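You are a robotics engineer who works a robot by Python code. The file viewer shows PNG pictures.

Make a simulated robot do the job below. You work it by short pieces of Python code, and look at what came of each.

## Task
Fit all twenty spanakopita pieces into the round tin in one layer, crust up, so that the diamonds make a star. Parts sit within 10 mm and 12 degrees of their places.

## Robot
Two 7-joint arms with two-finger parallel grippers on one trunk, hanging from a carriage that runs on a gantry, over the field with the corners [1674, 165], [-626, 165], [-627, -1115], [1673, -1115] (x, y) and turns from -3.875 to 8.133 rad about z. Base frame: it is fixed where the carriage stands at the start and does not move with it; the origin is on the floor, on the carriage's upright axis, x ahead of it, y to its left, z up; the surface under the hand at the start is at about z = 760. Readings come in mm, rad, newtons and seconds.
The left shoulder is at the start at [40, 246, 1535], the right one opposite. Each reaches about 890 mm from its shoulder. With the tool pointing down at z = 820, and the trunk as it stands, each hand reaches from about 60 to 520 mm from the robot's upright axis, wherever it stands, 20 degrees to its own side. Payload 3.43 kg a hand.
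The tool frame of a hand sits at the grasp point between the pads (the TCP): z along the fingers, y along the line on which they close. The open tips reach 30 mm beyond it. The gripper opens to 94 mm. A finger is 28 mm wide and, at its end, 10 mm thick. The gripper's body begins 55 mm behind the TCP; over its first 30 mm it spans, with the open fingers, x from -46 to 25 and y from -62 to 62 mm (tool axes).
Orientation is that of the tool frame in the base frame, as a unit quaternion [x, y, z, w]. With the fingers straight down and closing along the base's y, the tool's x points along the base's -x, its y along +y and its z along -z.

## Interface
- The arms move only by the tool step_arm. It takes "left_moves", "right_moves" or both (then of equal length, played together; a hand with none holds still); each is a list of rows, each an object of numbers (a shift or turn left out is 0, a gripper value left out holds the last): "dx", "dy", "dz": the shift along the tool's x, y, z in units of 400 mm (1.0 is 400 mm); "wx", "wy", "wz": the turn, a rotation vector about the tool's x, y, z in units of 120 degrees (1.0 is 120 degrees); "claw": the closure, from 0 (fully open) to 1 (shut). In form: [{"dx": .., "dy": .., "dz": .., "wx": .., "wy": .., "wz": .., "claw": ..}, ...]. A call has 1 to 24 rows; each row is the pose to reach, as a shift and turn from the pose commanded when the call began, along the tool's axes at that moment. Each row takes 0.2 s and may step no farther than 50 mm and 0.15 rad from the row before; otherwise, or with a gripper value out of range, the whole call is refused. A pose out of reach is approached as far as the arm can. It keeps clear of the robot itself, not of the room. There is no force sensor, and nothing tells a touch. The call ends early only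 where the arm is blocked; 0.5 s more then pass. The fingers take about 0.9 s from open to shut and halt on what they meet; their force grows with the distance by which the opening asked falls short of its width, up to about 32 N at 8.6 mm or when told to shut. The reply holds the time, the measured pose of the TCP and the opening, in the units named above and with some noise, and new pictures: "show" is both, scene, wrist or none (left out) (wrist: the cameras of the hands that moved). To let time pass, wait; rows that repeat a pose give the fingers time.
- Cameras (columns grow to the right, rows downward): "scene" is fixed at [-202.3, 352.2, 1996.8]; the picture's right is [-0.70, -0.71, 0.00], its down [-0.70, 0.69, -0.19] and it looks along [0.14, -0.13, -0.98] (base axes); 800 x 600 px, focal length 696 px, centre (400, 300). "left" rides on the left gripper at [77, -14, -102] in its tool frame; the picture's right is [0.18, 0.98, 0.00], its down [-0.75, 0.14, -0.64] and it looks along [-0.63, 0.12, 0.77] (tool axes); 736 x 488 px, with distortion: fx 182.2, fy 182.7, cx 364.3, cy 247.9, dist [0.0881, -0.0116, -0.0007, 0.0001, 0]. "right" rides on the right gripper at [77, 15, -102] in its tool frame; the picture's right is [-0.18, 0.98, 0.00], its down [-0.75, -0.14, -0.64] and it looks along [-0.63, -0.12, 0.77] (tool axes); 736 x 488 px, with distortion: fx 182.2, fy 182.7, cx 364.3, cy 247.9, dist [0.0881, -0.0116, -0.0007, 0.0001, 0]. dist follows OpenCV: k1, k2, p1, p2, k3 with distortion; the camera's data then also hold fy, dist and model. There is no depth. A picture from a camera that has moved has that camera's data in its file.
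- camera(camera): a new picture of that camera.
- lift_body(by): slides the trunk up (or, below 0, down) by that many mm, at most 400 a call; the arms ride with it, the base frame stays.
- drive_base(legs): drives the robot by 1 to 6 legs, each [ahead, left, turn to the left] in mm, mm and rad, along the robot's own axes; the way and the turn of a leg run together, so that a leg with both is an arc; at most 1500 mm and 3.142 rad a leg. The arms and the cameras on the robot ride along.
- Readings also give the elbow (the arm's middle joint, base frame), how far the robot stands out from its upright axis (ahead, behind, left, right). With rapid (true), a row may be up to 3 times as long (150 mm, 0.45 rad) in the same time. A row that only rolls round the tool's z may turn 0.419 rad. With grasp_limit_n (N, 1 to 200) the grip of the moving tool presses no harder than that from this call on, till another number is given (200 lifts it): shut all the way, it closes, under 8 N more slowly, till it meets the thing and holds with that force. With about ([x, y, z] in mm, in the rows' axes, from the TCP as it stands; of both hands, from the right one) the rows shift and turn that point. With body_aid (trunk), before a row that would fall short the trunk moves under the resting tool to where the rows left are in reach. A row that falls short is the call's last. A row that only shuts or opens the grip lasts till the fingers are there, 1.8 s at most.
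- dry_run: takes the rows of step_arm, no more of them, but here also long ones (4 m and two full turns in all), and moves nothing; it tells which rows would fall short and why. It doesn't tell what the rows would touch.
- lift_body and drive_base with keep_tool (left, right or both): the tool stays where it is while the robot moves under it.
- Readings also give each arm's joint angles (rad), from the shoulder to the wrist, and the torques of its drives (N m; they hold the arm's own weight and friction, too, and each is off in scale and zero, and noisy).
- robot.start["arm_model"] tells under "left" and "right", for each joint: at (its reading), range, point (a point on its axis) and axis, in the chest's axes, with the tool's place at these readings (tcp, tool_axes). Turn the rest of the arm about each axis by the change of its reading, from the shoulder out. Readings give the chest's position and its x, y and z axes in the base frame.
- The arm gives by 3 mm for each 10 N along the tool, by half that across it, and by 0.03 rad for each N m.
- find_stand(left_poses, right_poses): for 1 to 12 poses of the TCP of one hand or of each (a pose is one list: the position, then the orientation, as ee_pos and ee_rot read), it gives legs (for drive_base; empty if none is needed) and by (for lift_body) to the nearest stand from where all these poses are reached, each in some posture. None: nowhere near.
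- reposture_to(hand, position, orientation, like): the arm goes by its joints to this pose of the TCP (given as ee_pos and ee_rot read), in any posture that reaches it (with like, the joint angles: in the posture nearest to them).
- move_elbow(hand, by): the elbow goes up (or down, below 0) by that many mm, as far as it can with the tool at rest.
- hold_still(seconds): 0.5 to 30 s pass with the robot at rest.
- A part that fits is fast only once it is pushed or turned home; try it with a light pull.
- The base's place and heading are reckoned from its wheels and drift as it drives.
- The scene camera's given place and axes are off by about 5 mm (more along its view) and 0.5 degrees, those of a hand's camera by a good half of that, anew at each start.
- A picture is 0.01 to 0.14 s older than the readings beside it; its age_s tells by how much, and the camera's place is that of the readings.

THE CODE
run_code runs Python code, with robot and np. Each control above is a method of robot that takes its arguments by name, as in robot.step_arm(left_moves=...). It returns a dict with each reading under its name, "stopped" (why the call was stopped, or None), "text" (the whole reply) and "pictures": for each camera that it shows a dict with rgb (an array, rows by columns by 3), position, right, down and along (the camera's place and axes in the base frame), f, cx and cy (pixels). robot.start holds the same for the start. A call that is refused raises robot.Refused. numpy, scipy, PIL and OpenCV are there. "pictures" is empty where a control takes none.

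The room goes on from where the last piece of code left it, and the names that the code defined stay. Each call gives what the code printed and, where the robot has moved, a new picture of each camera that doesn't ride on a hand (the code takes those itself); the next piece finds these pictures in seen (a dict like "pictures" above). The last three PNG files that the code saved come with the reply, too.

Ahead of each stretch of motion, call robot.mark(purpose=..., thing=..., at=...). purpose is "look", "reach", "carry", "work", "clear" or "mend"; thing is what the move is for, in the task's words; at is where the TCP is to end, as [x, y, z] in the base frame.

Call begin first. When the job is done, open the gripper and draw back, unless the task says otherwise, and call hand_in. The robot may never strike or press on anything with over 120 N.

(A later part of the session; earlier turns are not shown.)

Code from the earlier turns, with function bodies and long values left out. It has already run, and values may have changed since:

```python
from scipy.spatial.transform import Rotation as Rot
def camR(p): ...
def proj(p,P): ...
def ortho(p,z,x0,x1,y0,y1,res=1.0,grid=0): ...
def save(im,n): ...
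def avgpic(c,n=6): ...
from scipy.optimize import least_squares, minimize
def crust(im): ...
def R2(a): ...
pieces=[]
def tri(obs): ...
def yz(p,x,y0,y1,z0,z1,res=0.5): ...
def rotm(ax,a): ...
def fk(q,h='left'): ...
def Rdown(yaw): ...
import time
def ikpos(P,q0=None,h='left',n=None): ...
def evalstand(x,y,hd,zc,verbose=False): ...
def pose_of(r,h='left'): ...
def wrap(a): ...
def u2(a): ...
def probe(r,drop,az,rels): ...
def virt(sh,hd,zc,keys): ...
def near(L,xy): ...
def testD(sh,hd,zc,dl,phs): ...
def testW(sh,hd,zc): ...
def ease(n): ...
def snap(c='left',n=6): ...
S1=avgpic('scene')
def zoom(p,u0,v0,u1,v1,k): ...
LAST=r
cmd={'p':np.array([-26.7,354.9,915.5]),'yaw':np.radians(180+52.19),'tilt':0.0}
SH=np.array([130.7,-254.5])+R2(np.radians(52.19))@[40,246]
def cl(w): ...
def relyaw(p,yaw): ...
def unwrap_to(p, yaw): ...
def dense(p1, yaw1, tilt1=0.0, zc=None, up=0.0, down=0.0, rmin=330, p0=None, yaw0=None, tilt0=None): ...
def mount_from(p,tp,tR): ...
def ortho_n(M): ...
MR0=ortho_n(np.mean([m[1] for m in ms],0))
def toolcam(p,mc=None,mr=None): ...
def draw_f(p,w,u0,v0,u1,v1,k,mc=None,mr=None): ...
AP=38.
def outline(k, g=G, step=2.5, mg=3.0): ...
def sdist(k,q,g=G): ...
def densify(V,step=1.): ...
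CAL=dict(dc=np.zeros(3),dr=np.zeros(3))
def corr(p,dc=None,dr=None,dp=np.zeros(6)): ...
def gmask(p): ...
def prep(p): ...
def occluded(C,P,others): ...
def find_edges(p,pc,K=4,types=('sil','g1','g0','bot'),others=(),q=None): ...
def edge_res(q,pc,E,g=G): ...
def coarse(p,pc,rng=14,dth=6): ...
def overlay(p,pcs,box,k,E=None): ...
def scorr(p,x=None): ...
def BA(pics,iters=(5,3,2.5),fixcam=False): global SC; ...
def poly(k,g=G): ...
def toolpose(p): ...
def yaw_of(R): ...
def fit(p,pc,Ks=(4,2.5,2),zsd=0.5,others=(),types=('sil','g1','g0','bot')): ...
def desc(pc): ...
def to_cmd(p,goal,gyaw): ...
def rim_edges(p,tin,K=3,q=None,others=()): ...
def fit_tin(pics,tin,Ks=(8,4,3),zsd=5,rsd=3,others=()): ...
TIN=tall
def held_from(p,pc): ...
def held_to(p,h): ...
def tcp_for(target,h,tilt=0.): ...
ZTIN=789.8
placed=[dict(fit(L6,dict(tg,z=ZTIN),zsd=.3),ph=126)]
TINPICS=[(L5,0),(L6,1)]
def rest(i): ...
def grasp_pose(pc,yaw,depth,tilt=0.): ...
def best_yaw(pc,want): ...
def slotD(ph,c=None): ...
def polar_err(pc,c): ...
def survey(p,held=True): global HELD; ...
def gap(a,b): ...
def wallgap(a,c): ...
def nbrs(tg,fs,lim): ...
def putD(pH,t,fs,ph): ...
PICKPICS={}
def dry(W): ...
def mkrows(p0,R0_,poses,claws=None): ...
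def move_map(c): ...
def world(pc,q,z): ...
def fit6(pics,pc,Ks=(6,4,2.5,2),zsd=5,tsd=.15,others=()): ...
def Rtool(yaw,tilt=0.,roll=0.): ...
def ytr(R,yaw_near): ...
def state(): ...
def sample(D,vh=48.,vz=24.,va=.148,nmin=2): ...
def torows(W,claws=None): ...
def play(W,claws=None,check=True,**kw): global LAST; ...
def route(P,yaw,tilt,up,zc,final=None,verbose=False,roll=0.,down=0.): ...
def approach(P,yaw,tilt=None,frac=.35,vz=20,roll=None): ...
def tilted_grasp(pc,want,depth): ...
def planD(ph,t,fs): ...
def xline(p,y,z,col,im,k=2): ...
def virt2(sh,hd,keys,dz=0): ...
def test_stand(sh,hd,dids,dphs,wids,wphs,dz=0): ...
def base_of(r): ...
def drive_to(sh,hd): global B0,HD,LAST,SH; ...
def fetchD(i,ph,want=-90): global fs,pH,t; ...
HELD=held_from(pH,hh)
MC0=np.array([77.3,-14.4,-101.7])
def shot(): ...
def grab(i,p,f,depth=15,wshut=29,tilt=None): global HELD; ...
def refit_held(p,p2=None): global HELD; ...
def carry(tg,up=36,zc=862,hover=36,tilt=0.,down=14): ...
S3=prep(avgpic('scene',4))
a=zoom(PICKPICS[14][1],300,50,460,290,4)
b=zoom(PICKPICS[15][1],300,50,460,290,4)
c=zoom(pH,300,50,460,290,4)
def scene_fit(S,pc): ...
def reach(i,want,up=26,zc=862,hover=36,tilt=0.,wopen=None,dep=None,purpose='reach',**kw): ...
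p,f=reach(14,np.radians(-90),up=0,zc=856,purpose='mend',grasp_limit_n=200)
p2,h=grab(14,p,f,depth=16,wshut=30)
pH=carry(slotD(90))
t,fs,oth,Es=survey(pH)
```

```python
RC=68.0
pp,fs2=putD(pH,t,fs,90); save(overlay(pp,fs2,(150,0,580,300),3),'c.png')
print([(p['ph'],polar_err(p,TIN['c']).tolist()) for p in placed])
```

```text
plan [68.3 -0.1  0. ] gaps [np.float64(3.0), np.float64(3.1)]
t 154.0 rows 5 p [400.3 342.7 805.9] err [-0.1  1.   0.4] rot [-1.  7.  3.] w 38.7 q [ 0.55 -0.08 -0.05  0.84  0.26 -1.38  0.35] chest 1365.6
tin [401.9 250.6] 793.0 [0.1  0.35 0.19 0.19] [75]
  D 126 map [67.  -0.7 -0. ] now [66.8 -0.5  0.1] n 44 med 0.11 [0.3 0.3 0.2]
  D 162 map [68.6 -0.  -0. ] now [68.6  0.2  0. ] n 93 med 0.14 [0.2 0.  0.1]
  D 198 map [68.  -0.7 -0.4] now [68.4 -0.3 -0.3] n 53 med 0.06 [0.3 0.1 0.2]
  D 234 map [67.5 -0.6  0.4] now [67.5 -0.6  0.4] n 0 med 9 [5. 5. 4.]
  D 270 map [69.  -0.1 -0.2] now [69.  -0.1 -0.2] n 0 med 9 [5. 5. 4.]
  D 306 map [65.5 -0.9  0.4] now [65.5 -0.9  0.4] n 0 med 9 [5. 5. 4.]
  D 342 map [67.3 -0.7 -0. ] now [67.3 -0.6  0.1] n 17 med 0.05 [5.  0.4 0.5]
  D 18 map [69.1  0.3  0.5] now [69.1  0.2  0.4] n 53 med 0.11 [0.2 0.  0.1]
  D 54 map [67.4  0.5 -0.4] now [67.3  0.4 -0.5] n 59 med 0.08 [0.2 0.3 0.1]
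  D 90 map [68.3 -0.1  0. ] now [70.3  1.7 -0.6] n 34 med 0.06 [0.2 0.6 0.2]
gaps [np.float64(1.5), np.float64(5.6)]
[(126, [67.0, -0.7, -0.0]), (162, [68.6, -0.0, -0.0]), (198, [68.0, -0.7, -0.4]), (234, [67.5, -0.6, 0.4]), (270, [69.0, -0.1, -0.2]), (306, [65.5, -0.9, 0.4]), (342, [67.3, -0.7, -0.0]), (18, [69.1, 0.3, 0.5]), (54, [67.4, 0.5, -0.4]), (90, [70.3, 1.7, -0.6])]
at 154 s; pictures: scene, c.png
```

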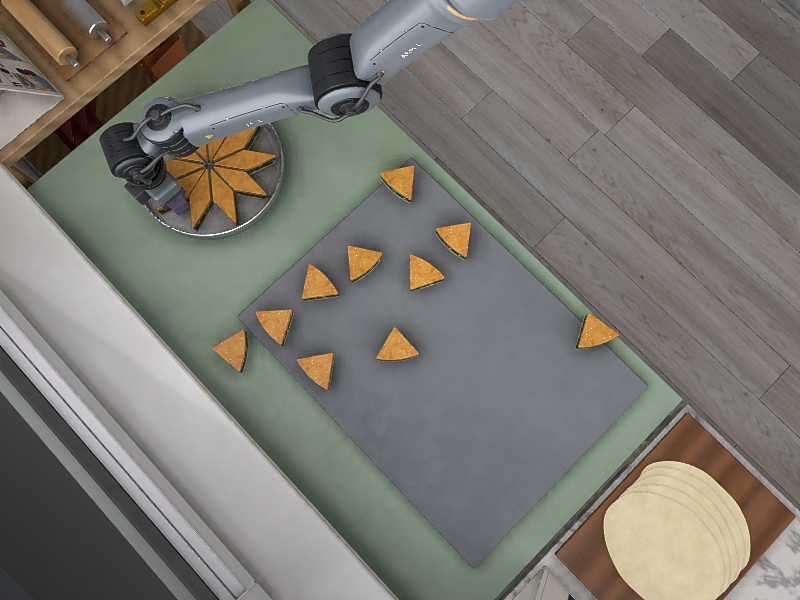

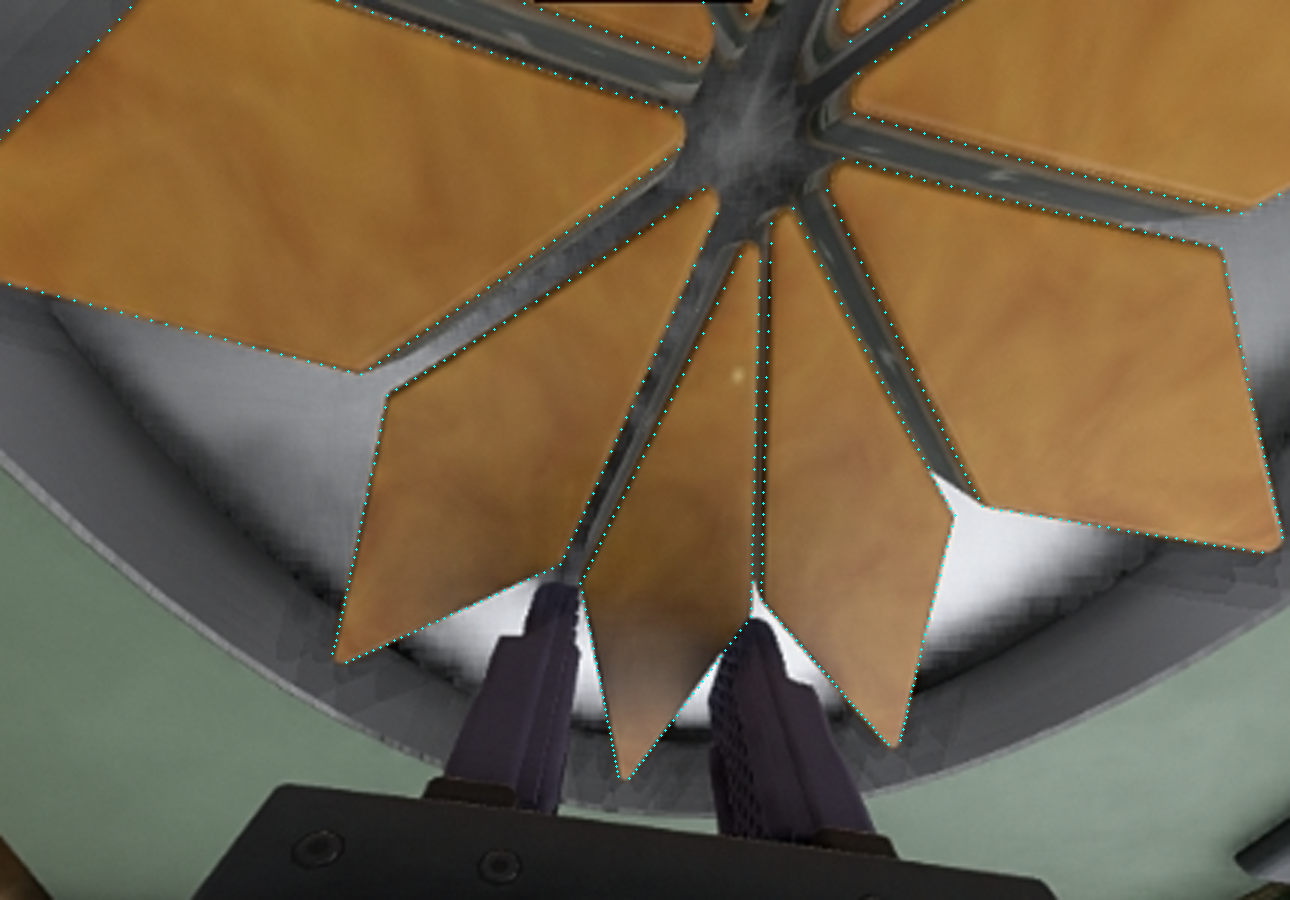

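```python
def slotW(ph,c=None): 
    c=TIN['c'] if c is None else c
    return dict(k='W',c=c+(73.5+AP)*u2(np.radians(ph)),th=np.radians(ph),z=ZTIN,ph=ph)
def planW(ph,c,fs,quiet=False):
    nom=slotW(ph,c); nb=[f for f in nbrs(nom,fs,25) if f['k']=='D']
    def mk(x): return dict(nom,c=nom['c']+x[:2],th=nom['th']+x[2]/35)
    def cost(x):
        a=mk(x); g=np.array([gap(a,b) for b in nb]+[wallgap(a,c)]); return np.log(np.exp(-g*3).sum())/3+.01*x[2]**2
    s=minimize(cost,np.zeros(3),method='Nelder-Mead',options=dict(xatol=.02,fatol=.002,initial_simplex=np.vstack([np.zeros(3),np.eye(3)*.8])))
    a=mk(s.x)
    if not quiet: print('planW',ph,polar_err(a,c),'gaps',[round(float(gap(a,b)),1) for b in nb],'wall',round(wallgap(a,c),1))
    return a
for ph in range(0,360,36): planW(ph,TIN['c'],placed)
# actual hand motion between the hover picture and the final one, seen against the tin
def refine_pose(p,pcs,tin,oth=()):
    # camera pose (translation + rotation) against the map
    dp=np.zeros(6)
    for K in (3,2):
        q=corr(p,dp=dp); Es=[(pc,find_edges(p,pc,K,('sil','g1'),list(oth)+[b for b in pcs if b is not pc],q)) for pc in pcs]; e=rim_edges(p,tin,K+1,q,list(oth)+list(pcs))
        def f(x):
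            q=corr(p,dp=x/[1,1,1,150,150,150])
            r=np.concatenate([edge_res(q,pc,E) for pc,E in Es]+[((proj(q,np.c_[tin['c'][0]+tin['r']*np.cos(e['a']),tin['c'][1]+tin['r']*np.sin(e['a']),np.full(len(e['a']),tin['z'])])-e['m'])*e['nu']).sum(1)])/.4
            return np.r_[np.sign(r)*np.sqrt(np.log1p(r*r))*.6,x/[3,3,2,.6,.6,.8]]
        s=least_squares(f,dp*[1,1,1,150,150,150]); dp=s.x/[1,1,1,150,150,150]
    return dp
def tool_true(p,dp):
    q=corr(p,dp=dp); tR=camR(q)@(Rot.from_rotvec(CAL['dr']).as_matrix()@MR0).T
    return q['position']-tR@(MC0+CAL['dc']),tR
for j in range(2,len(TINPICS),2):
    (pa,n),(pb,_)=TINPICS[j],TINPICS[j+1]
    out=[]
    for p in (pa,pb):
        dp=refine_pose(p,placed[:n],TIN,[dict(placed[n],z=ZTIN+(37 if p is pa else 0))]); tp,tR=tool_true(p,dp); out.append((tp,tR,dp))
    Rr=Rdown(pa['cmd']['yaw'])
    dv=out[1][0]-out[0][0]; dc_=pb['cmd']['p']-pa['cmd']['p']; de=pb['tp']-pa['tp']
    print(placed[n]['ph'],'vis-cmd',(Rr.T@(dv-dc_)).round(1),'vis-ee',(Rr.T@(dv-de)).round(1),'| hover vis-cmd',(out[0][0]-pa['cmd']['p']).round(1),'final',(out[1][0]-pb['cmd']['p']).round(1),'rot',(Rr.T@out[0][2][3:]*1e3).round(0),(Rr.T@out[1][2][3:]*1e3).round(0))
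```

```text
planW 0 [111.2  -0.5   0. ] gaps [3.4, 3.3] wall 3.3
planW 36 [111.8   0.7   0.4] gaps [2.9, 2.9] wall 2.8
planW 72 [111.2   0.3  -0.4] gaps [3.1, 3.2] wall 3.1
planW 108 [112.2   1.1   0. ] gaps [2.3, 2.1] wall 2.1
planW 144 [111.2  -0.6  -0. ] gaps [3.4, 3.2] wall 3.2
planW 180 [111.9  -0.4  -0.2] gaps [2.8, 2.8] wall 2.7
planW 216 [111.4  -0.8  -0.4] gaps [3.2, 3.2] wall 3.1
planW 252 [111.6  -0.4  -0.2] gaps [3.1, 3.0] wall 3.0
planW 288 [111.6   0.1   0.1] gaps [3.0, 3.0] wall 3.0
planW 324 [111.1  -1.   -0. ] gaps [3.4, 3.2] wall 3.2
162 vis-cmd [-0.8  0.5  0.4] vis-ee [-1.   1.  -0.7] | hover vis-cmd [-0.8  0.3  0.1] final [-1.7  0.1 -0.3] rot [ 0.  0. -0.] [-1. -1. -1.]
198 vis-cmd [-0.4 -0.6  0.8] vis-ee [ 0.8 -0.7 -0.2] | hover vis-cmd [-1.6  0.1  0.2] final [-2.2  0.6 -0.5] rot [-1.  2.  0.] [-0.  2. -0.]
234 vis-cmd [-0.1 -0.8 -0.4] vis-ee [ 1.2 -0.7  1.5] | hover vis-cmd [-1.  -0.4 -0.8] final [-1.7 -0.  -0.4] rot [ 1.  4. -0.] [-1.  4.  1.]
270 vis-cmd [-0.5 -0.2  0.1] vis-ee [-0.6 -0.2  0.4] | hover vis-cmd [-0.6  0.7 -0.6] final [-0.8  0.3 -0.7] rot [-1.  1.  1.] [ 1.  0. -1.]
306 vis-cmd [ 1.2 -1.2  0.3] vis-ee [ 0.8 -0.  -0. ] | hover vis-cmd [ 1.3 -0.2 -0.2] final [-0.4 -0.  -0.6] rot [-2.  1. -1.] [0. 1. 2.]
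342 vis-cmd [-0.1  0.  -0.1] vis-ee [0.6 0.9 0.4] | hover vis-cmd [-0.2  1.1  0.5] final [-0.2  1.1  0.6] rot [-1.  1.  1.] [-1.  0. -1.]
18 vis-cmd [-1.2  0.   0. ] vis-ee [-0.2 -1.9  1. ] | hover vis-cmd [-1.5  1.3 -0. ] final [-0.4  1.7 -0. ] rot [0. 1. 1.] [0. 1. 1.]
54 vis-cmd [-0.1 -0.1  0.7] vis-ee [-0.5 -2.7  0.4] | hover vis-cmd [-0.5  2.2  1.5] final [-0.3  2.3  0.8] rot [3. 0. 1.] [0. 1. 2.]
90 vis-cmd [-0.7  0.8  0.6] vis-ee [-0.7 -0.6  0.3] | hover vis-cmd [-0.3  2.   0.9] final [-1.   2.7  0.3] rot [ 2. -0.  2.] [1. 1. 1.]
at 154 s; pictures: none, as the robot has not moved
```

```python
import random
f19=fit6([(S1,scorr(S1)),(S3,scorr(S3))],dict(pieces[19],tv=np.array([.1,0])),Ks=(2,2),zsd=1,tsd=.2); print(desc(f19),np.degrees(f19['tv']))
save(np.hstack([ortho(scorr(S3),798,-370,-250,-90,40,.2,50),ortho(scorr(S3),770,-370,-250,-90,40,.2,50)]),'a.png')
def azrel(xy,yaw,sh):
    az=np.arctan2(xy[1]-sh[1],xy[0]-sh[0])%(2*np.pi); return az,wrap(yaw-az-np.pi)
def legcost(a,b,sh):
    (az0,r0),(az1,r1)=azrel(*a,sh),azrel(*b,sh); rot=abs(az1-az0+r1-r0)
    return max(np.linalg.norm(a[0]-b[0])/48,rot/.148)+rot/.148*.3
def plan_cost(seq,start,sh):
    c=0; cur=start
    for i,ph,s in seq:
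        pc=pieces[i]; a=(grasp_pose(pc,0,8)[:2],pc['th']+s*np.pi/2); b=(TIN['c']+103*u2(np.radians(ph)),np.radians(ph)+s*np.pi/2)
        if i==1 and s!=-1: c+=100
        ra,rb=azrel(*a,sh)[1],azrel(*b,sh)[1]
        c+=50*(abs(ra)>2.6)+50*(abs(rb)>2.8)+(30*(ra>1.6) if i==19 else 0)
        c+=legcost(cur,a,sh)+legcost(a,b,sh); cur=b
    if seq[0][0] in (1,19) or seq[0][1] in (108,36): c+=50
    if 108 in [s[1] for s in seq[:3]]: c+=20
    return c
def anneal(ids,phs,start,sh,N=12000):
    best=None
    for rep in range(2):
        I=list(ids); Pp=list(phs); random.shuffle(I); random.shuffle(Pp); S=[random.choice([1,-1]) for _ in I]; c=plan_cost(list(zip(I,Pp,S)),start,sh)
        for it in range(N):
            T=8*(1-it/N)+.1; I2,P2,S2=I[:],Pp[:],S[:]; a,b=random.randrange(len(I)),random.randrange(len(I)); m=random.random()
            if m<.6: I2[a],I2[b]=I2[b],I2[a]
            if .3<m<.85: P2[a],P2[b]=P2[b],P2[a]
            if .3<m<.6: S2[a],S2[b]=S2[b],S2[a]
            if m>.85 or random.random()<.3: S2[a]*=-1
            c2=plan_cost(list(zip(I2,P2,S2)),start,sh)
            if c2<c or random.random()<np.exp((c-c2)/T): I,Pp,S,c=I2,P2,S2,c2
            if best is None or c<best[0]: best=(c,list(zip(I,Pp,S)))
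    return best
t0=time.time()
bB=anneal([1,2,3,8,9,11,19],[0,36,72,108,144,288,324],(cmd['p'][:2],cmd['yaw']),SH,6000); print(bB,time.time()-t0)
for i,ph,s in bB[1]:
    pc=pieces[i]; y=pc['th']+s*np.pi/2; g=grasp_pose(pc,y,8)
    fb=np.array([[x,sy*yy] for x in np.linspace(-14,14,8) for yy in (36,41,46) for sy in (1,-1)])@Rdown(y)[:2,:2].T+g[:2]
    print(i,ph,s,'rel',np.degrees([azrel(g[:2],y,SH)[1],azrel(TIN['c']+103*u2(np.radians(ph)),np.radians(ph)+s*np.pi/2,SH)[1]]).round(),'finger room',round(min(sdist('W',(fb-b['c'])@R2(b['th'])).min() for b in rest(i)),1))
```

```text
W c [-308.8  -30.3] th 153.5 z 798.0 n 50 med 0.03 sd [1.84 1.9  2.82 1.   9.63 7.66] [5.28997351 0.11697361]
(np.float64(149.50108534064057), [(11, 144, 1), (9, 72, 1), (3, 36, 1), (1, 288, -1), (8, 324, -1), (19, 108, 1), (2, 0, 1)]) 18.090296745300293
11 144 1 rel [-4. -8.] finger room 53.9
9 72 1 rel [-64. -71.] finger room 49.7
3 36 1 rel [ -94. -101.] finger room 9.7
1 288 -1 rel [-134.  -20.] finger room 27.9
8 324 -1 rel [-89.  16.] finger room 9.8
19 108 1 rel [-105.  -41.] finger room 204.7
2 0 1 rel [-100. -131.] finger room 43.1
at 154 s; pictures: a.png
```

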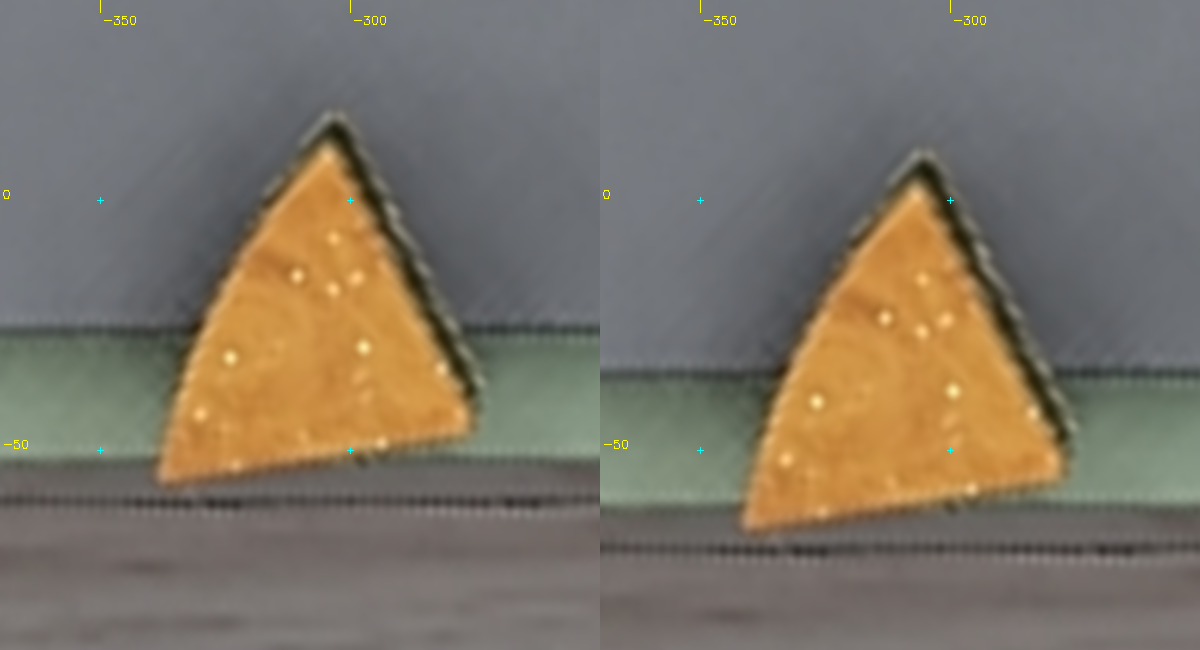

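```python
def reachW(i,s,**kw):
    p,f=reach(i,pieces[i]['th']+s*np.pi/2,up=kw.pop('up',26),zc=858,hover=28,dep=7,wopen=72,**kw)
    return p,f
def grabW(i,p,f,depth=7,wshut=53.5):
    global HELD
    pc=fit(p,dict(f,z=pieces[i]['z']),zsd=.8,others=rest(i))
    yaw=best_yaw(pc,cmd['yaw']); goal=grasp_pose(pc,yaw,depth)
    P,y=to_cmd(p,goal,yaw); W=approach(P,y,vz=18)
    play(np.vstack([W,W[-1]]),[None]*len(W)+[cl(wshut)])
    p2=prep(shot()); h=fit(p2,pc,zsd=1.); HELD=held_from(p2,h); pieces[i]['gone']=1; PICKPICS[i].append(p2)
    print('held',HELD['v'].round(1),np.degrees(HELD['dth']).round(1),'n',h['n'],'med',round(h['med'],2),'z',h['z'].round(1),h['sd'].round(2))
    return p2,h
p,f=reachW(11,1)
save(overlay(p,[f],(150,0,580,300),3,f['E']),'a.png')
assert f['n']>30 and f['med']<.3 and abs(f['z']-798)<3
p2,h=grabW(11,p,f)
save(overlay(p2,[h],(250,100,490,300),5,h['E']),'b.png')
```

```text
t 156.8 rows 12 p [ 79.8 176.3 849.9] err [-0.7  0.3  1. ] rot [0. 3. 1.] w 71.5 q [-0.3  -0.1   0.42  1.98  0.32 -1.68 -0.26] chest 1365.4
seen W c [ 71.4 175.8] th 178.0 z 798.9 n 90 med 0.07 sd [0.14 0.32 0.27 0.55] shift [-0.9 -0.5]
t 158.3 rows 4 p [ 79.4 174.9 822.8] err [-0.3 -0.3  2. ] rot [-1.  7.  3.] w 56.9 q [-0.29 -0.12  0.44  1.91  0.31 -1.6  -0.28] chest 1365.4
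held [-0.8  7.7 23.1] -90.2 n 63 med 0.08 z 799.4 [0.15 0.32 0.29 0.48]
at 158 s; pictures: scene, a.png, b.png
```

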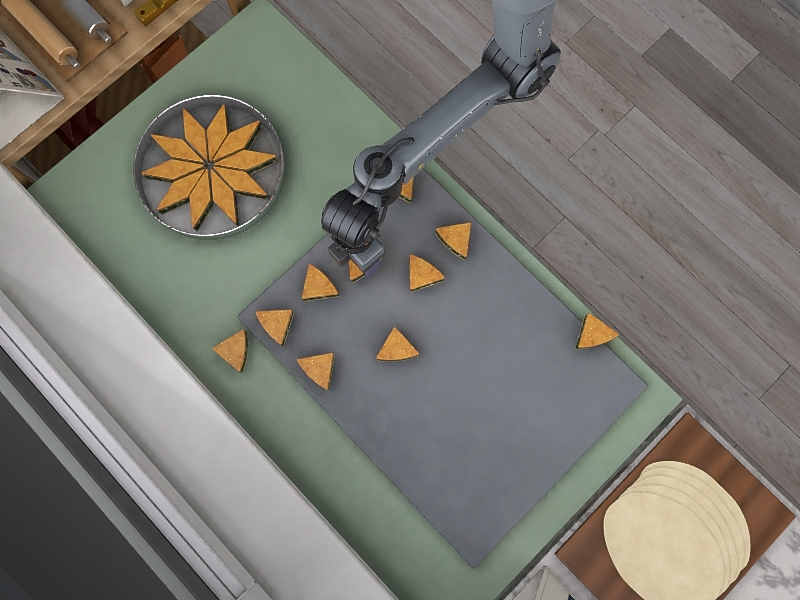

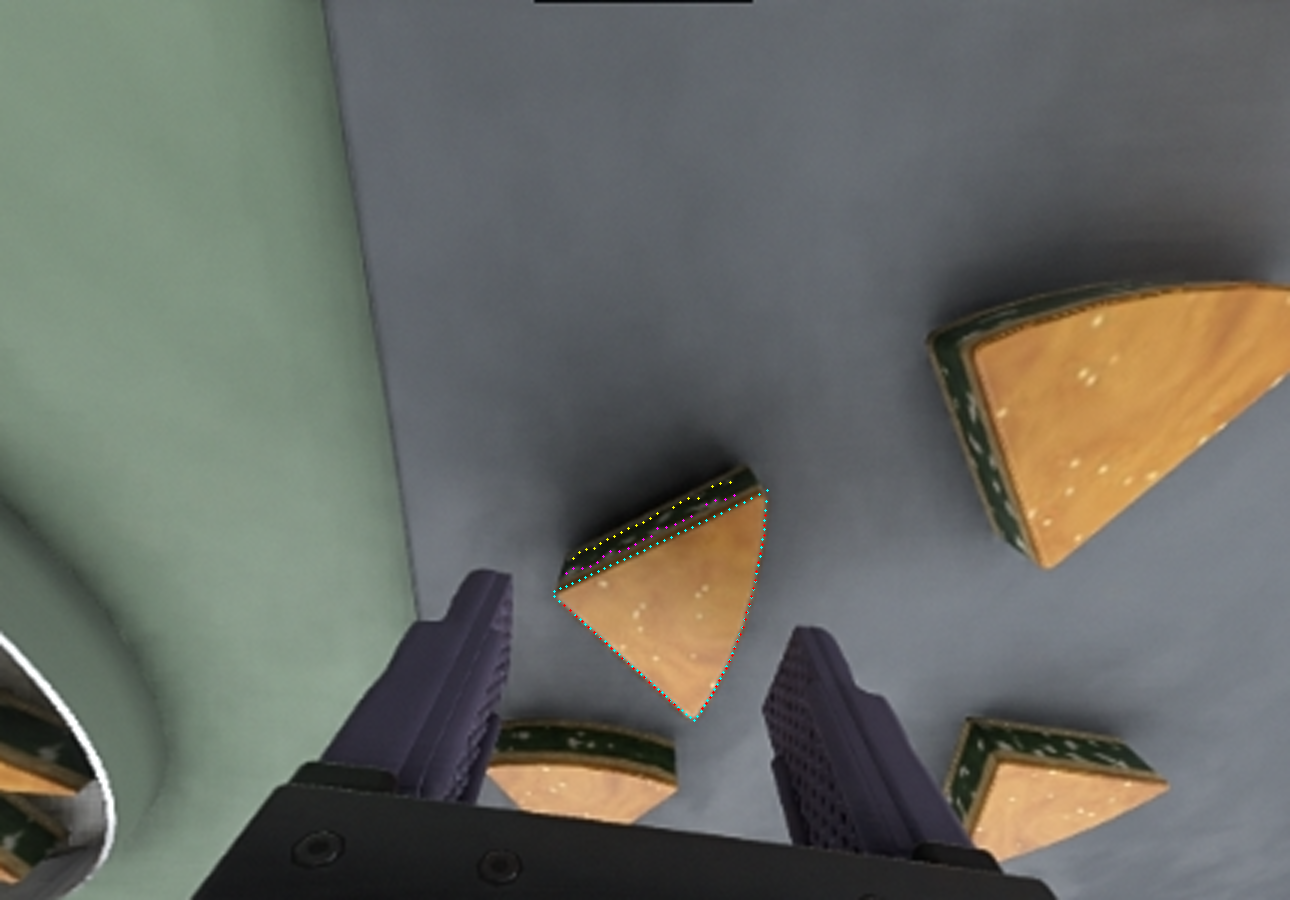

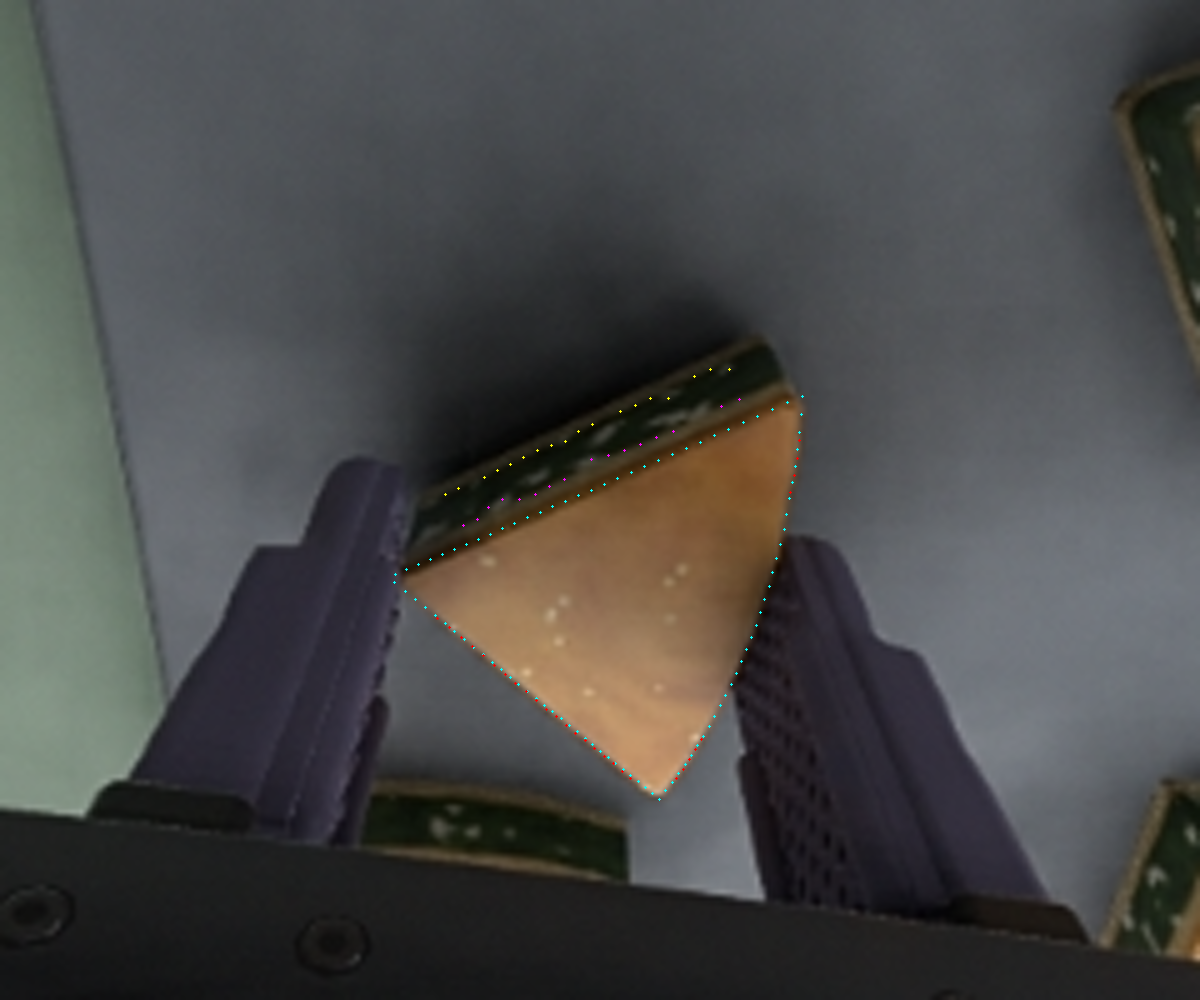

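```python
def withpose(p,dp):
    # a copy of the picture whose (uncorrected) camera pose includes dp
    q=dict(p); Rr=Rot.from_rotvec(dp[3:]).as_matrix(); q['position']=p['position']+dp[:3]; q['right'],q['down'],q['along']=(Rr@ortho_n(camR(p))).T; return q
def surveyW(p,held=True,upd=True):
    global HELD
    oth=[]
    if held:
        hp=fit(p,held_to(p,HELD),zsd=.6); h2=held_from(p,hp)
        print('held',h2['v'].round(1),np.degrees(h2['dth']).round(1),'n',hp['n'],'med',round(hp['med'],2),hp['sd'].round(2),'was',HELD['v'].round(1))
        assert hp['n']>20,'piece not seen in the fingers'
        HELD=h2; oth=[hp]
    dp=refine_pose(p,placed,TIN,oth); q=withpose(p,dp); print('dp',dp[:3].round(1),(dp[3:]*1e3).round(1))
    if held: oth=[dict(held_to(q,HELD),E=hp['E'])]
    fs=[]
    for j,pc in enumerate(placed):
        f=fit(q,pc,Ks=(3,2,2),zsd=.2,others=oth+placed[:j]+placed[j+1:],types=('sil','g1')); fs.append(f)
        good=f['n']>25 and f['sd'][:3].max()<.6
        if good: print(' ',pc['k'],pc['ph'],'map',polar_err(pc,TIN['c']),'now',polar_err(f,TIN['c']),'n',f['n'],'med',round(f['med'],2))
        if good and upd and f['med']<.25:
            w=.9 if np.linalg.norm(f['c']-pc['c'])>1 else .4
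            pc['c']=pc['c']+w*(f['c']-pc['c']); pc['th']+=w*wrap(f['th']-pc['th'])
    tt,Es=fit_tin([(q,None)],TIN,Ks=(3,2),zsd=.1,rsd=.1,others=oth+placed); print('  tin',(tt['c']-TIN['c']).round(1),tt['n'])
    return q,oth,[e for f in fs for e in f['E']]+[dict(Es[0],ty='bot')]
def showW(q,oth,E,name,k=2.5,box=(120,20,620,310)):
    im=overlay(q,oth+placed,box,k,E+[e for a in oth for e in a.get('E',[])]); save(im,name)
pH=carry(slotW(144),hover=35.5,zc=860)
qH,oth,E=surveyW(pH); showW(qH,oth,E,'b.png',3)
a=planW(144,TIN['c'],placed); print('now',polar_err(dict(oth[0],ph=144),TIN['c']),oth[0]['z'].round(1))
```

```text
t 160.6 rows 10 p [317.  312.9 849.1] err [ 0.7 -0.1  0.7] rot [2. 5. 3.] w 56.9 q [ 0.26  0.01 -0.    1.38  0.12 -1.64 -0.22] chest 1365.4
held [-0.6  7.7 23. ] -90.1 n 86 med 0.09 [0.17 0.23 0.29 0.4 ] was [-0.8  7.7 23.1]
dp [-1.5  1.4  0.6] [-2.1  1.6 -1.8]
  D 162 map [68.6 -0.  -0. ] now [68.2  0.1 -0.3] n 56 med 0.1
  D 198 map [68.  -0.7 -0.4] now [68.3 -0.7 -0.6] n 66 med 0.1
  D 234 map [67.5 -0.6  0.4] now [67.8 -0.5  0.3] n 47 med 0.11
  D 270 map [69.  -0.1 -0.2] now [69.1 -0.   0.1] n 38 med 0.07
  D 306 map [65.5 -0.9  0.4] now [65.7 -0.8  0.4] n 64 med 0.08
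  D 342 map [67.3 -0.7 -0. ] now [67.2 -0.6  0. ] n 66 med 0.04
  D 18 map [69.1  0.3  0.5] now [69.1 -0.1  0.5] n 43 med 0.04
  D 54 map [67.4  0.5 -0.4] now [67.9  0.1 -0.4] n 28 med 0.04
  tin [-0.2  0. ] [55]
planW 144 [111.3  -0.6  -0.1] gaps [3.4, 3.3] wall 3.3
now [113.2  -0.    0. ] 826.4
at 161 s; pictures: scene, b.png
```

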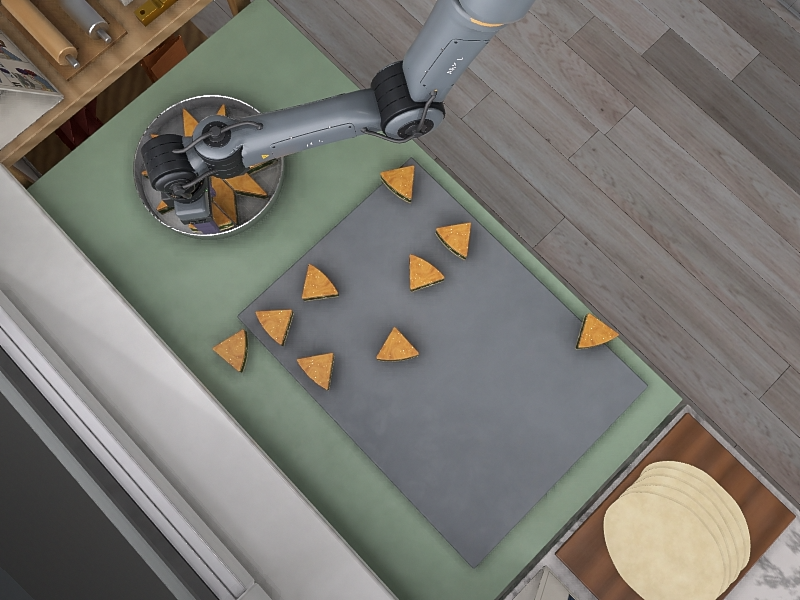

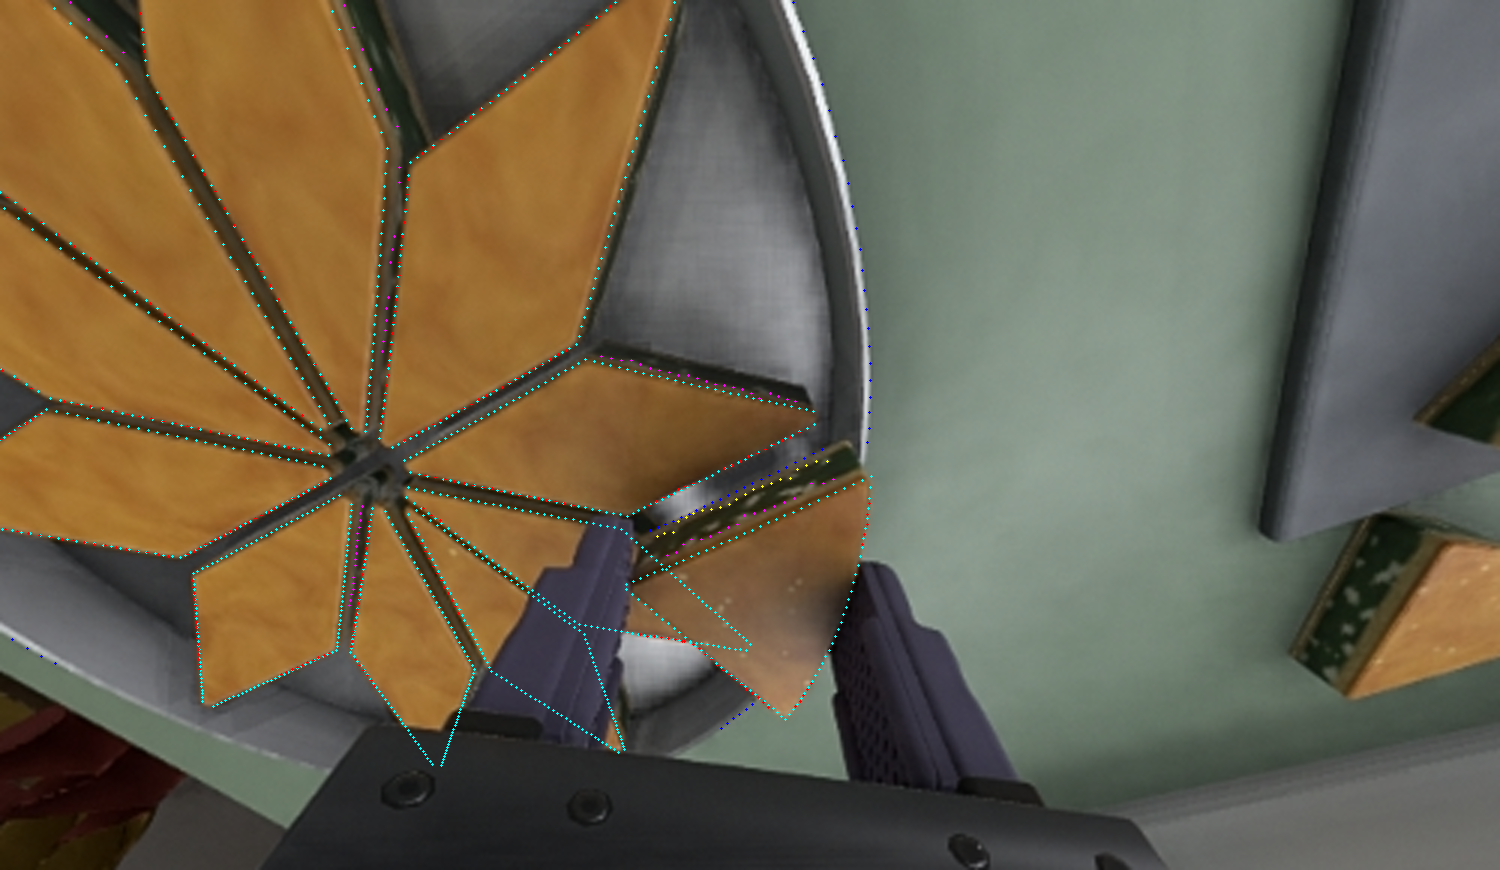

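```python
def putW(qH,ph):
    global HELD
    a=planW(ph,TIN['c'],placed); a['z']=TIN['z']+1.3+30-HELD['v'][2]
    goal,gy=tcp_for(a,HELD); P,y=to_cmd(qH,goal,gy)
    s0=state(); s1=np.r_[P,y,0,0]; dz=s0[2]-s1[2]; print('shift',(s1-s0)[:3].round(1),np.degrees(s1-s0)[3].round(1))
    W=[]
    for d in (2.,6.,6+(dz-6)*.45,6+(dz-6)*.85,dz):
        w=s1.copy(); w[2]=s0[2]-d; W.append(w)
    play(np.array(W))
    p=prep(shot()); h0=dict(HELD)
    hp=fit(p,held_to(p,HELD),zsd=.6,types=('sil','g1'),others=placed); h2=held_from(p,hp)
    dp=refine_pose(p,placed,TIN,[hp]); q=withpose(p,dp); now=dict(held_to(q,h2),ph=ph)
    moved=np.linalg.norm(h2['v']-h0['v'])
    print('in fingers',h2['v'].round(1),np.degrees(h2['dth']).round(1),'n',hp['n'],'med',round(hp['med'],2),'| at',polar_err(now,TIN['c']),'z',now['z'].round(1),'gaps',[round(float(gap(now,b)),1) for b in nbrs(now,placed,25)],round(wallgap(now,TIN['c']),1))
    save(overlay(q,[now],(230,110,500,300),4,hp['E']),'c.png')
    assert moved<1.5 and hp['n']>20 and hp['med']<.3 and now['z']<a['z']+2,'check the wedge'
    play(np.array([state()]),[cl(LAST['left_width']+7)],check=False)
    p=prep(shot()); new=dict(now,z=ZTIN); dp=refine_pose(p,placed,TIN,[new]); q=withpose(p,dp)
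    f=fit(q,new,zsd=3,types=('sil','g1'),others=placed); print('lies',desc(f),polar_err(f,TIN['c']))
    f2=fit(q,dict(f,z=ZTIN+.5),zsd=.3,types=('sil','g1'),others=placed)
    placed.append(f2 if f2['n']>15 and f2['sd'][:3].max()<1.5 else new); placed[-1]['z']=ZTIN+.3
    TINPICS.append((q,len(placed)))
    save(overlay(q,[f],(230,110,500,300),4,f['E']),'d.png')
    return q,f
q,f=putW(qH,144)
```

```text
planW 144 [111.3  -0.6  -0.1] gaps [3.4, 3.3] wall 3.3
shift [  1.7  -0.7 -24.8] -0.2
t 161.9 rows 5 p [318.1 313.  824.3] err [0.1 0.6 0.7] rot [ 5.  3. -2.] w 56.9 q [ 0.27  0.01  0.    1.3   0.11 -1.57 -0.22] chest 1365.4
in fingers [-0.6  7.7 22.8] -90.1 n 29 med 0.12 | at [112.   -0.6  -0.4] z 800.9 gaps [3.7, 3.6] 2.6
t 162.5 rows 1 p [318.1 312.9 824.3] err [0.1 0.5 0.7] rot [ 5.  3. -2.] w 63.6 q [ 0.27  0.01  0.    1.3   0.11 -1.57 -0.22] chest 1365.4
lies W c [313. 324.] th 143.3 z 784.7 n 39 med 0.20 sd [0.27 0.64 0.38 1.43] [112.9  -6.1  -0.7]
at 163 s; pictures: scene, c.png, d.png
```

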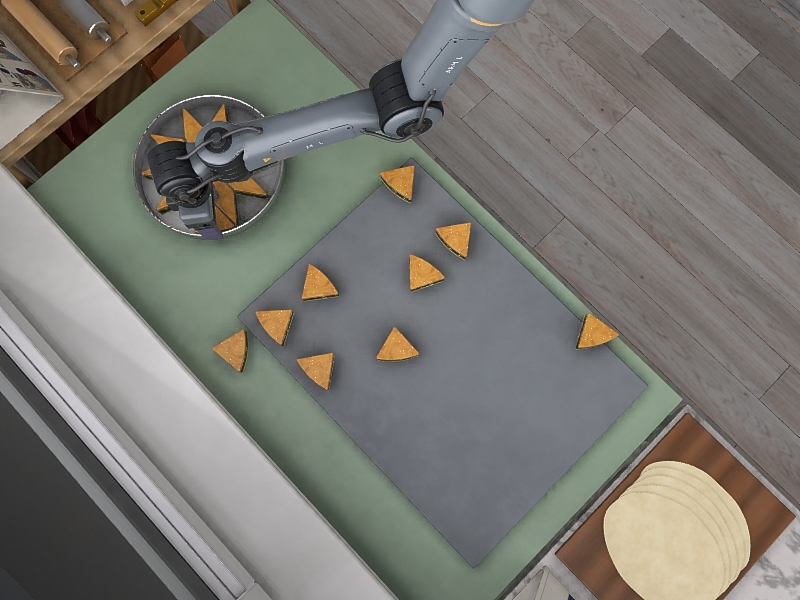

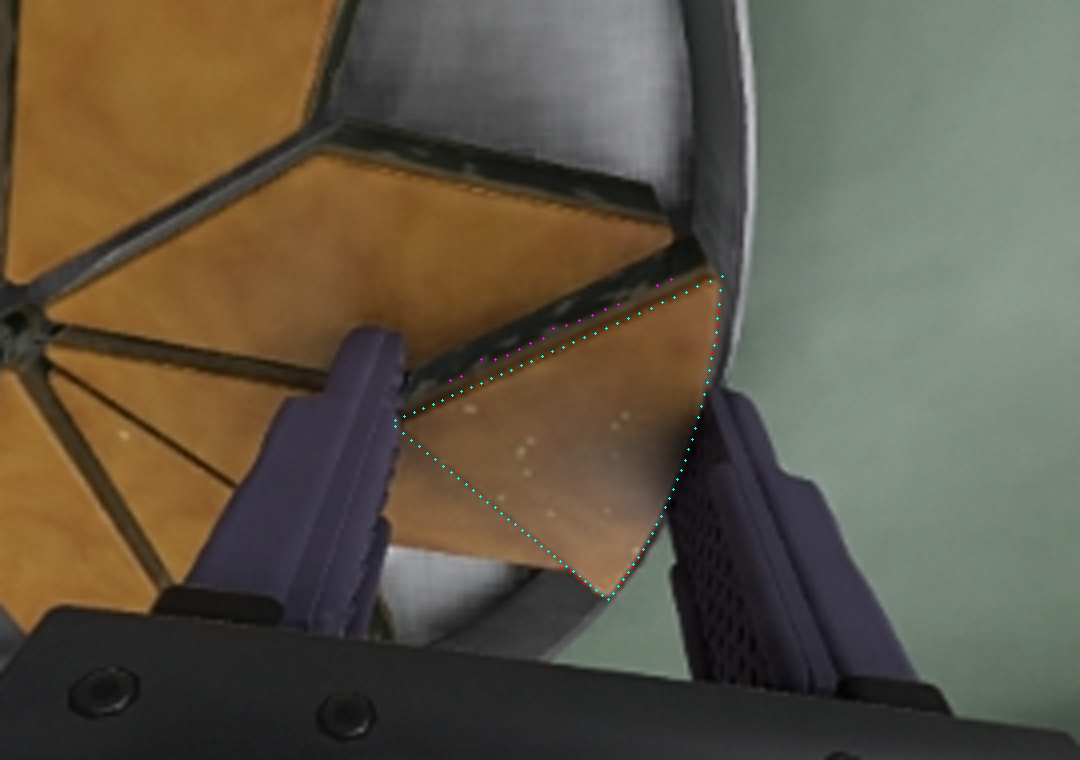

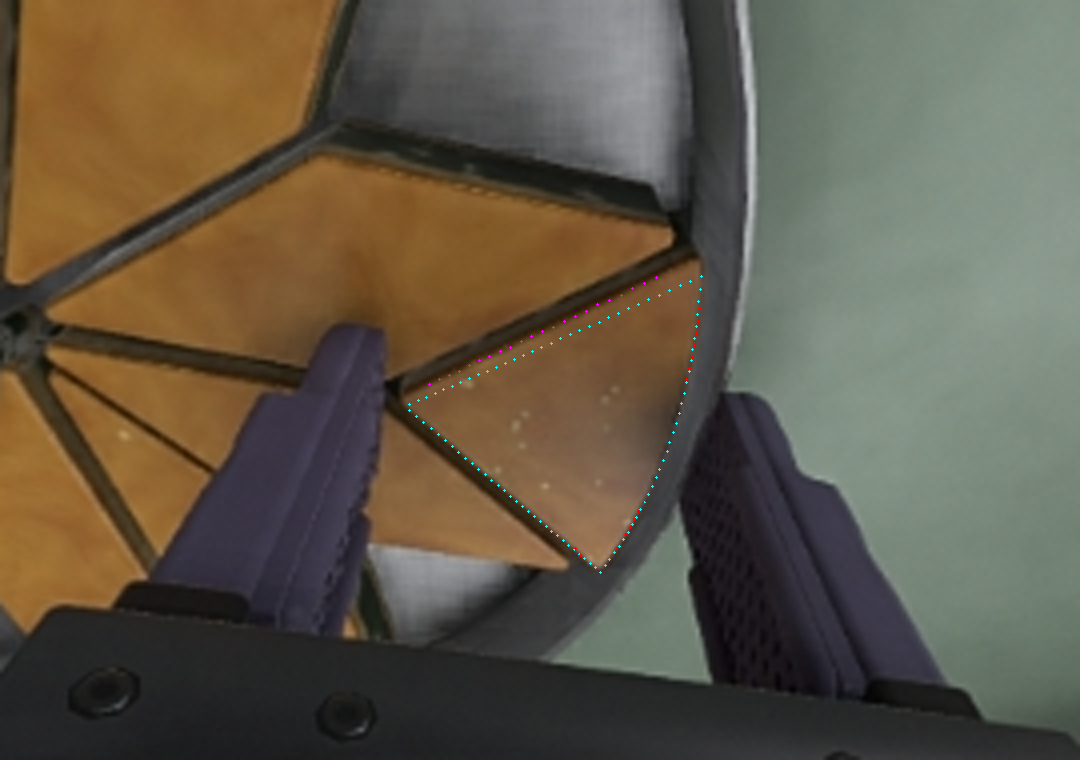

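```python
def refine_pose(p,pcs,tin,oth=()):
    dp=np.zeros(6)
    for K in (4,2.5,2):
        q=corr(p,dp=dp); Es=[(pc,find_edges(p,pc,K,('sil',),list(oth)+[b for b in pcs if b is not pc],q)) for pc in pcs]; e=rim_edges(p,tin,K+1,q,list(oth)+list(pcs))
        def f(x):
            q=corr(p,dp=x/[1,1,1,150,150,150])
            r=np.concatenate([edge_res(q,pc,E) for pc,E in Es]+[((proj(q,np.c_[tin['c'][0]+tin['r']*np.cos(e['a']),tin['c'][1]+tin['r']*np.sin(e['a']),np.full(len(e['a']),tin['z'])])-e['m'])*e['nu']).sum(1)])/.4
            return np.r_[np.sign(r)*np.sqrt(np.log1p(r*r))*.6,x/[3,3,1.5,.4,.4,.6]]
        s=least_squares(f,dp*[1,1,1,150,150,150]); dp=s.x/[1,1,1,150,150,150]
    return dp
SEAT=('sil','top')
def surveyW(p,held=True,upd=True):
    global HELD
    oth=[]
    if held:
        hp=fit(p,held_to(p,HELD),zsd=.6); h2=held_from(p,hp)
        print('held',h2['v'].round(1),np.degrees(h2['dth']).round(1),'n',hp['n'],'med',round(hp['med'],2),hp['sd'].round(2),'was',HELD['v'].round(1))
        assert hp['n']>20,'piece not seen in the fingers'
        HELD=h2; oth=[hp]
    dp=refine_pose(p,placed,TIN,oth); q=withpose(p,dp); print('dp',dp[:3].round(1),(dp[3:]*1e3).round(1))
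    if held: oth=[dict(held_to(q,HELD),E=hp['E'])]
    fs=[]; txt=[]
    for j,pc in enumerate(placed):
        f=fit(q,pc,Ks=(3,2,2),zsd=.2,others=oth+placed[:j]+placed[j+1:],types=('sil',)); fs.append(f)
        good=f['n']>25 and f['sd'][:3].max()<.6
        if good: txt.append(f"{pc['k']}{pc['ph']} {(polar_err(f,TIN['c'])-polar_err(pc,TIN['c'])).round(1).tolist()}")
        if good and upd and f['med']<.25:
            w=.9 if np.linalg.norm(f['c']-pc['c'])>1 else .4
            pc['c']=pc['c']+w*(f['c']-pc['c']); pc['th']+=w*wrap(f['th']-pc['th'])
    print('  vs map:',' '.join(txt))
    tt,Es=fit_tin([(q,None)],TIN,Ks=(3,2),zsd=.1,rsd=.1,others=oth+placed); print('  tin',(tt['c']-TIN['c']).round(1),tt['n'])
    return q,oth,[e for f in fs for e in f['E']]+[dict(Es[0],ty='bot')]
def sinkW(qH,ph):
    a=planW(ph,TIN['c'],placed); a['z']=TIN['z']+1.5+30-HELD['v'][2]
    goal,gy=tcp_for(a,HELD); P,y=to_cmd(qH,goal,gy)
    s0=state(); s1=np.r_[P,y,0,0]; dz=s0[2]-s1[2]; print('shift',(s1-s0)[:3].round(1),np.degrees(s1-s0)[3].round(1))
    W=[]
    for d in (1.5,5.5,5.5+(dz-5.5)*.45,5.5+(dz-5.5)*.85,dz):
        w=s1.copy(); w[2]=s0[2]-d; W.append(w)
    play(np.array(W))
    p=prep(shot()); h0=dict(HELD)
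    hp=fit(p,held_to(p,HELD),zsd=.6,types=('sil','g1'),others=placed); h2=held_from(p,hp)
    dp=refine_pose(p,placed,TIN,[hp]); q=withpose(p,dp); now=dict(held_to(q,h2),ph=ph)
    moved=np.linalg.norm(h2['v']-h0['v'])
    print('in fingers',h2['v'].round(1),np.degrees(h2['dth']).round(1),'n',hp['n'],'med',round(hp['med'],2),'| at',polar_err(now,TIN['c']),'z',now['z'].round(1),'gaps',[round(float(gap(now,b)),1) for b in nbrs(now,placed,25)],round(wallgap(now,TIN['c']),1))
    global IMC; IMC=overlay(q,[now],(230,110,500,300),3,hp['E']); save(IMC,'c.png')
    assert moved<1.5 and hp['n']>15 and hp['med']<.3 and now['z']<a['z']+2,'check the wedge'
    return now
def releaseW(now):
    robot.mark(purpose='clear',thing='spanakopita wedge',at=cmd['p'].round(1).tolist())
    play(np.array([state()]),[cl(LAST['left_width']+7)],check=False)
    p=prep(shot()); new=dict(now,z=ZTIN+.4); dp=refine_pose(p,placed,TIN,[new]); q=withpose(p,dp)
    f=fit(q,new,Ks=(3,2,2),zsd=3,types=SEAT,others=placed); print('lies',desc(f),polar_err(f,TIN['c']))
    f2=fit(q,new,Ks=(3,2,2),zsd=.3,types=SEAT,others=placed)
    placed.append(f2 if f2['n']>15 and f2['sd'][:3].max()<1.5 else new); placed[-1]['z']=ZTIN+.4
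    TINPICS.append((q,len(placed)))
    save(np.hstack([IMC,overlay(q,[placed[-1]],(230,110,500,300),3,f['E'])]),'c.png')
    return q,f
def fetchW(i,ph,s):
    global qH,oth
    p,f=reachW(i,s,up=14)
    ia=overlay(p,[f],(230,100,500,300),3,f['E']); save(ia,'a.png')
    assert f['n']>30 and f['med']<.3 and abs(f['z']-pieces[i]['z'])<3
    p2,h=grabW(i,p,f)
    save(np.hstack([ia,overlay(p2,[h],(230,100,500,300),3,h['E'])]),'a.png')
    assert 55<LAST['left_width']<60 and HELD['v'][2]<25.5
    pH=carry(slotW(ph),hover=35.5,zc=860)
    qH,oth,E=surveyW(pH); showW(qH,oth,E,'b.png',2.5)
    print('now',polar_err(dict(oth[0],ph=ph),TIN['c']),oth[0]['z'].round(1))
placed.pop(); new=dict(slotW(144),z=ZTIN+.4)
f=fit(q,new,Ks=(3,2,2),zsd=3,types=SEAT,others=placed); print(desc(f),polar_err(f,TIN['c']))
f=fit(q,new,Ks=(3,2,2),zsd=.3,types=SEAT,others=placed); print(desc(f),polar_err(f,TIN['c'])); placed.append(f)
fetchW(9,72,1)
```

```text
W c [311.7 319.6] th 143.8 z 789.1 n 39 med 0.06 sd [0.22 0.57 0.33 1.14] [111.4  -1.9  -0.2]
W c [311.8 319.1] th 143.8 z 790.2 n 39 med 0.09 sd [0.24 0.25 0.35 0.3 ] [111.   -1.5  -0.2]
t 165.3 rows 12 p [-79.6 234.7 850.5] err [-1.2  0.   1.6] rot [4. 6. 1.] w 71.7 q [-0.   -0.03  1.01  1.73 -0.12 -1.7  -1.03] chest 1365.4
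seen W c [-85.9 239.6] th 142.1 z 798.5 n 112 med 0.12 sd [0.14 0.28 0.26 0.52] shift [-1.1 -0.1]
t 167.0 rows 4 p [-80.3 234.9 823.2] err [-1.3  0.4  2.7] rot [4. 6. 2.] w 56.7 q [-0.02 -0.03  1.    1.65 -0.12 -1.61 -1.02] chest 1365.4
held [-0.1  7.7 23.2] -90.1 n 91 med 0.1 z 799.4 [0.18 0.25 0.27 0.44]
t 170.6 rows 15 p [432.8 352.8 848.3] err [ 0.1  1.4 -0.2] rot [4. 1. 2.] w 56.7 q [ 0.62 -0.02 -0.1   0.84 -0.32 -1.46 -0.95] chest 1365.4
held [-0.1  7.7 23.5] -90.0 n 88 med 0.13 [0.25 0.15 0.29 0.41] was [-0.1  7.7 23.2]
dp [-0.8  0.9  1.1] [ 4.  -0.  -0.1]
  vs map: D126 [0.3, 0.0, -0.3] D162 [0.1, 0.0, 0.0] D198 [0.2, 0.1, 0.0] D234 [0.7, 0.0, 0.0] D270 [0.2, 0.1, 0.2] D306 [0.4, -0.1, 0.0]
  tin [-0.3  0.2] [56]
now [113.3   1.6   0.2] 825.9
at 171 s; pictures: scene, a.png, b.png
```

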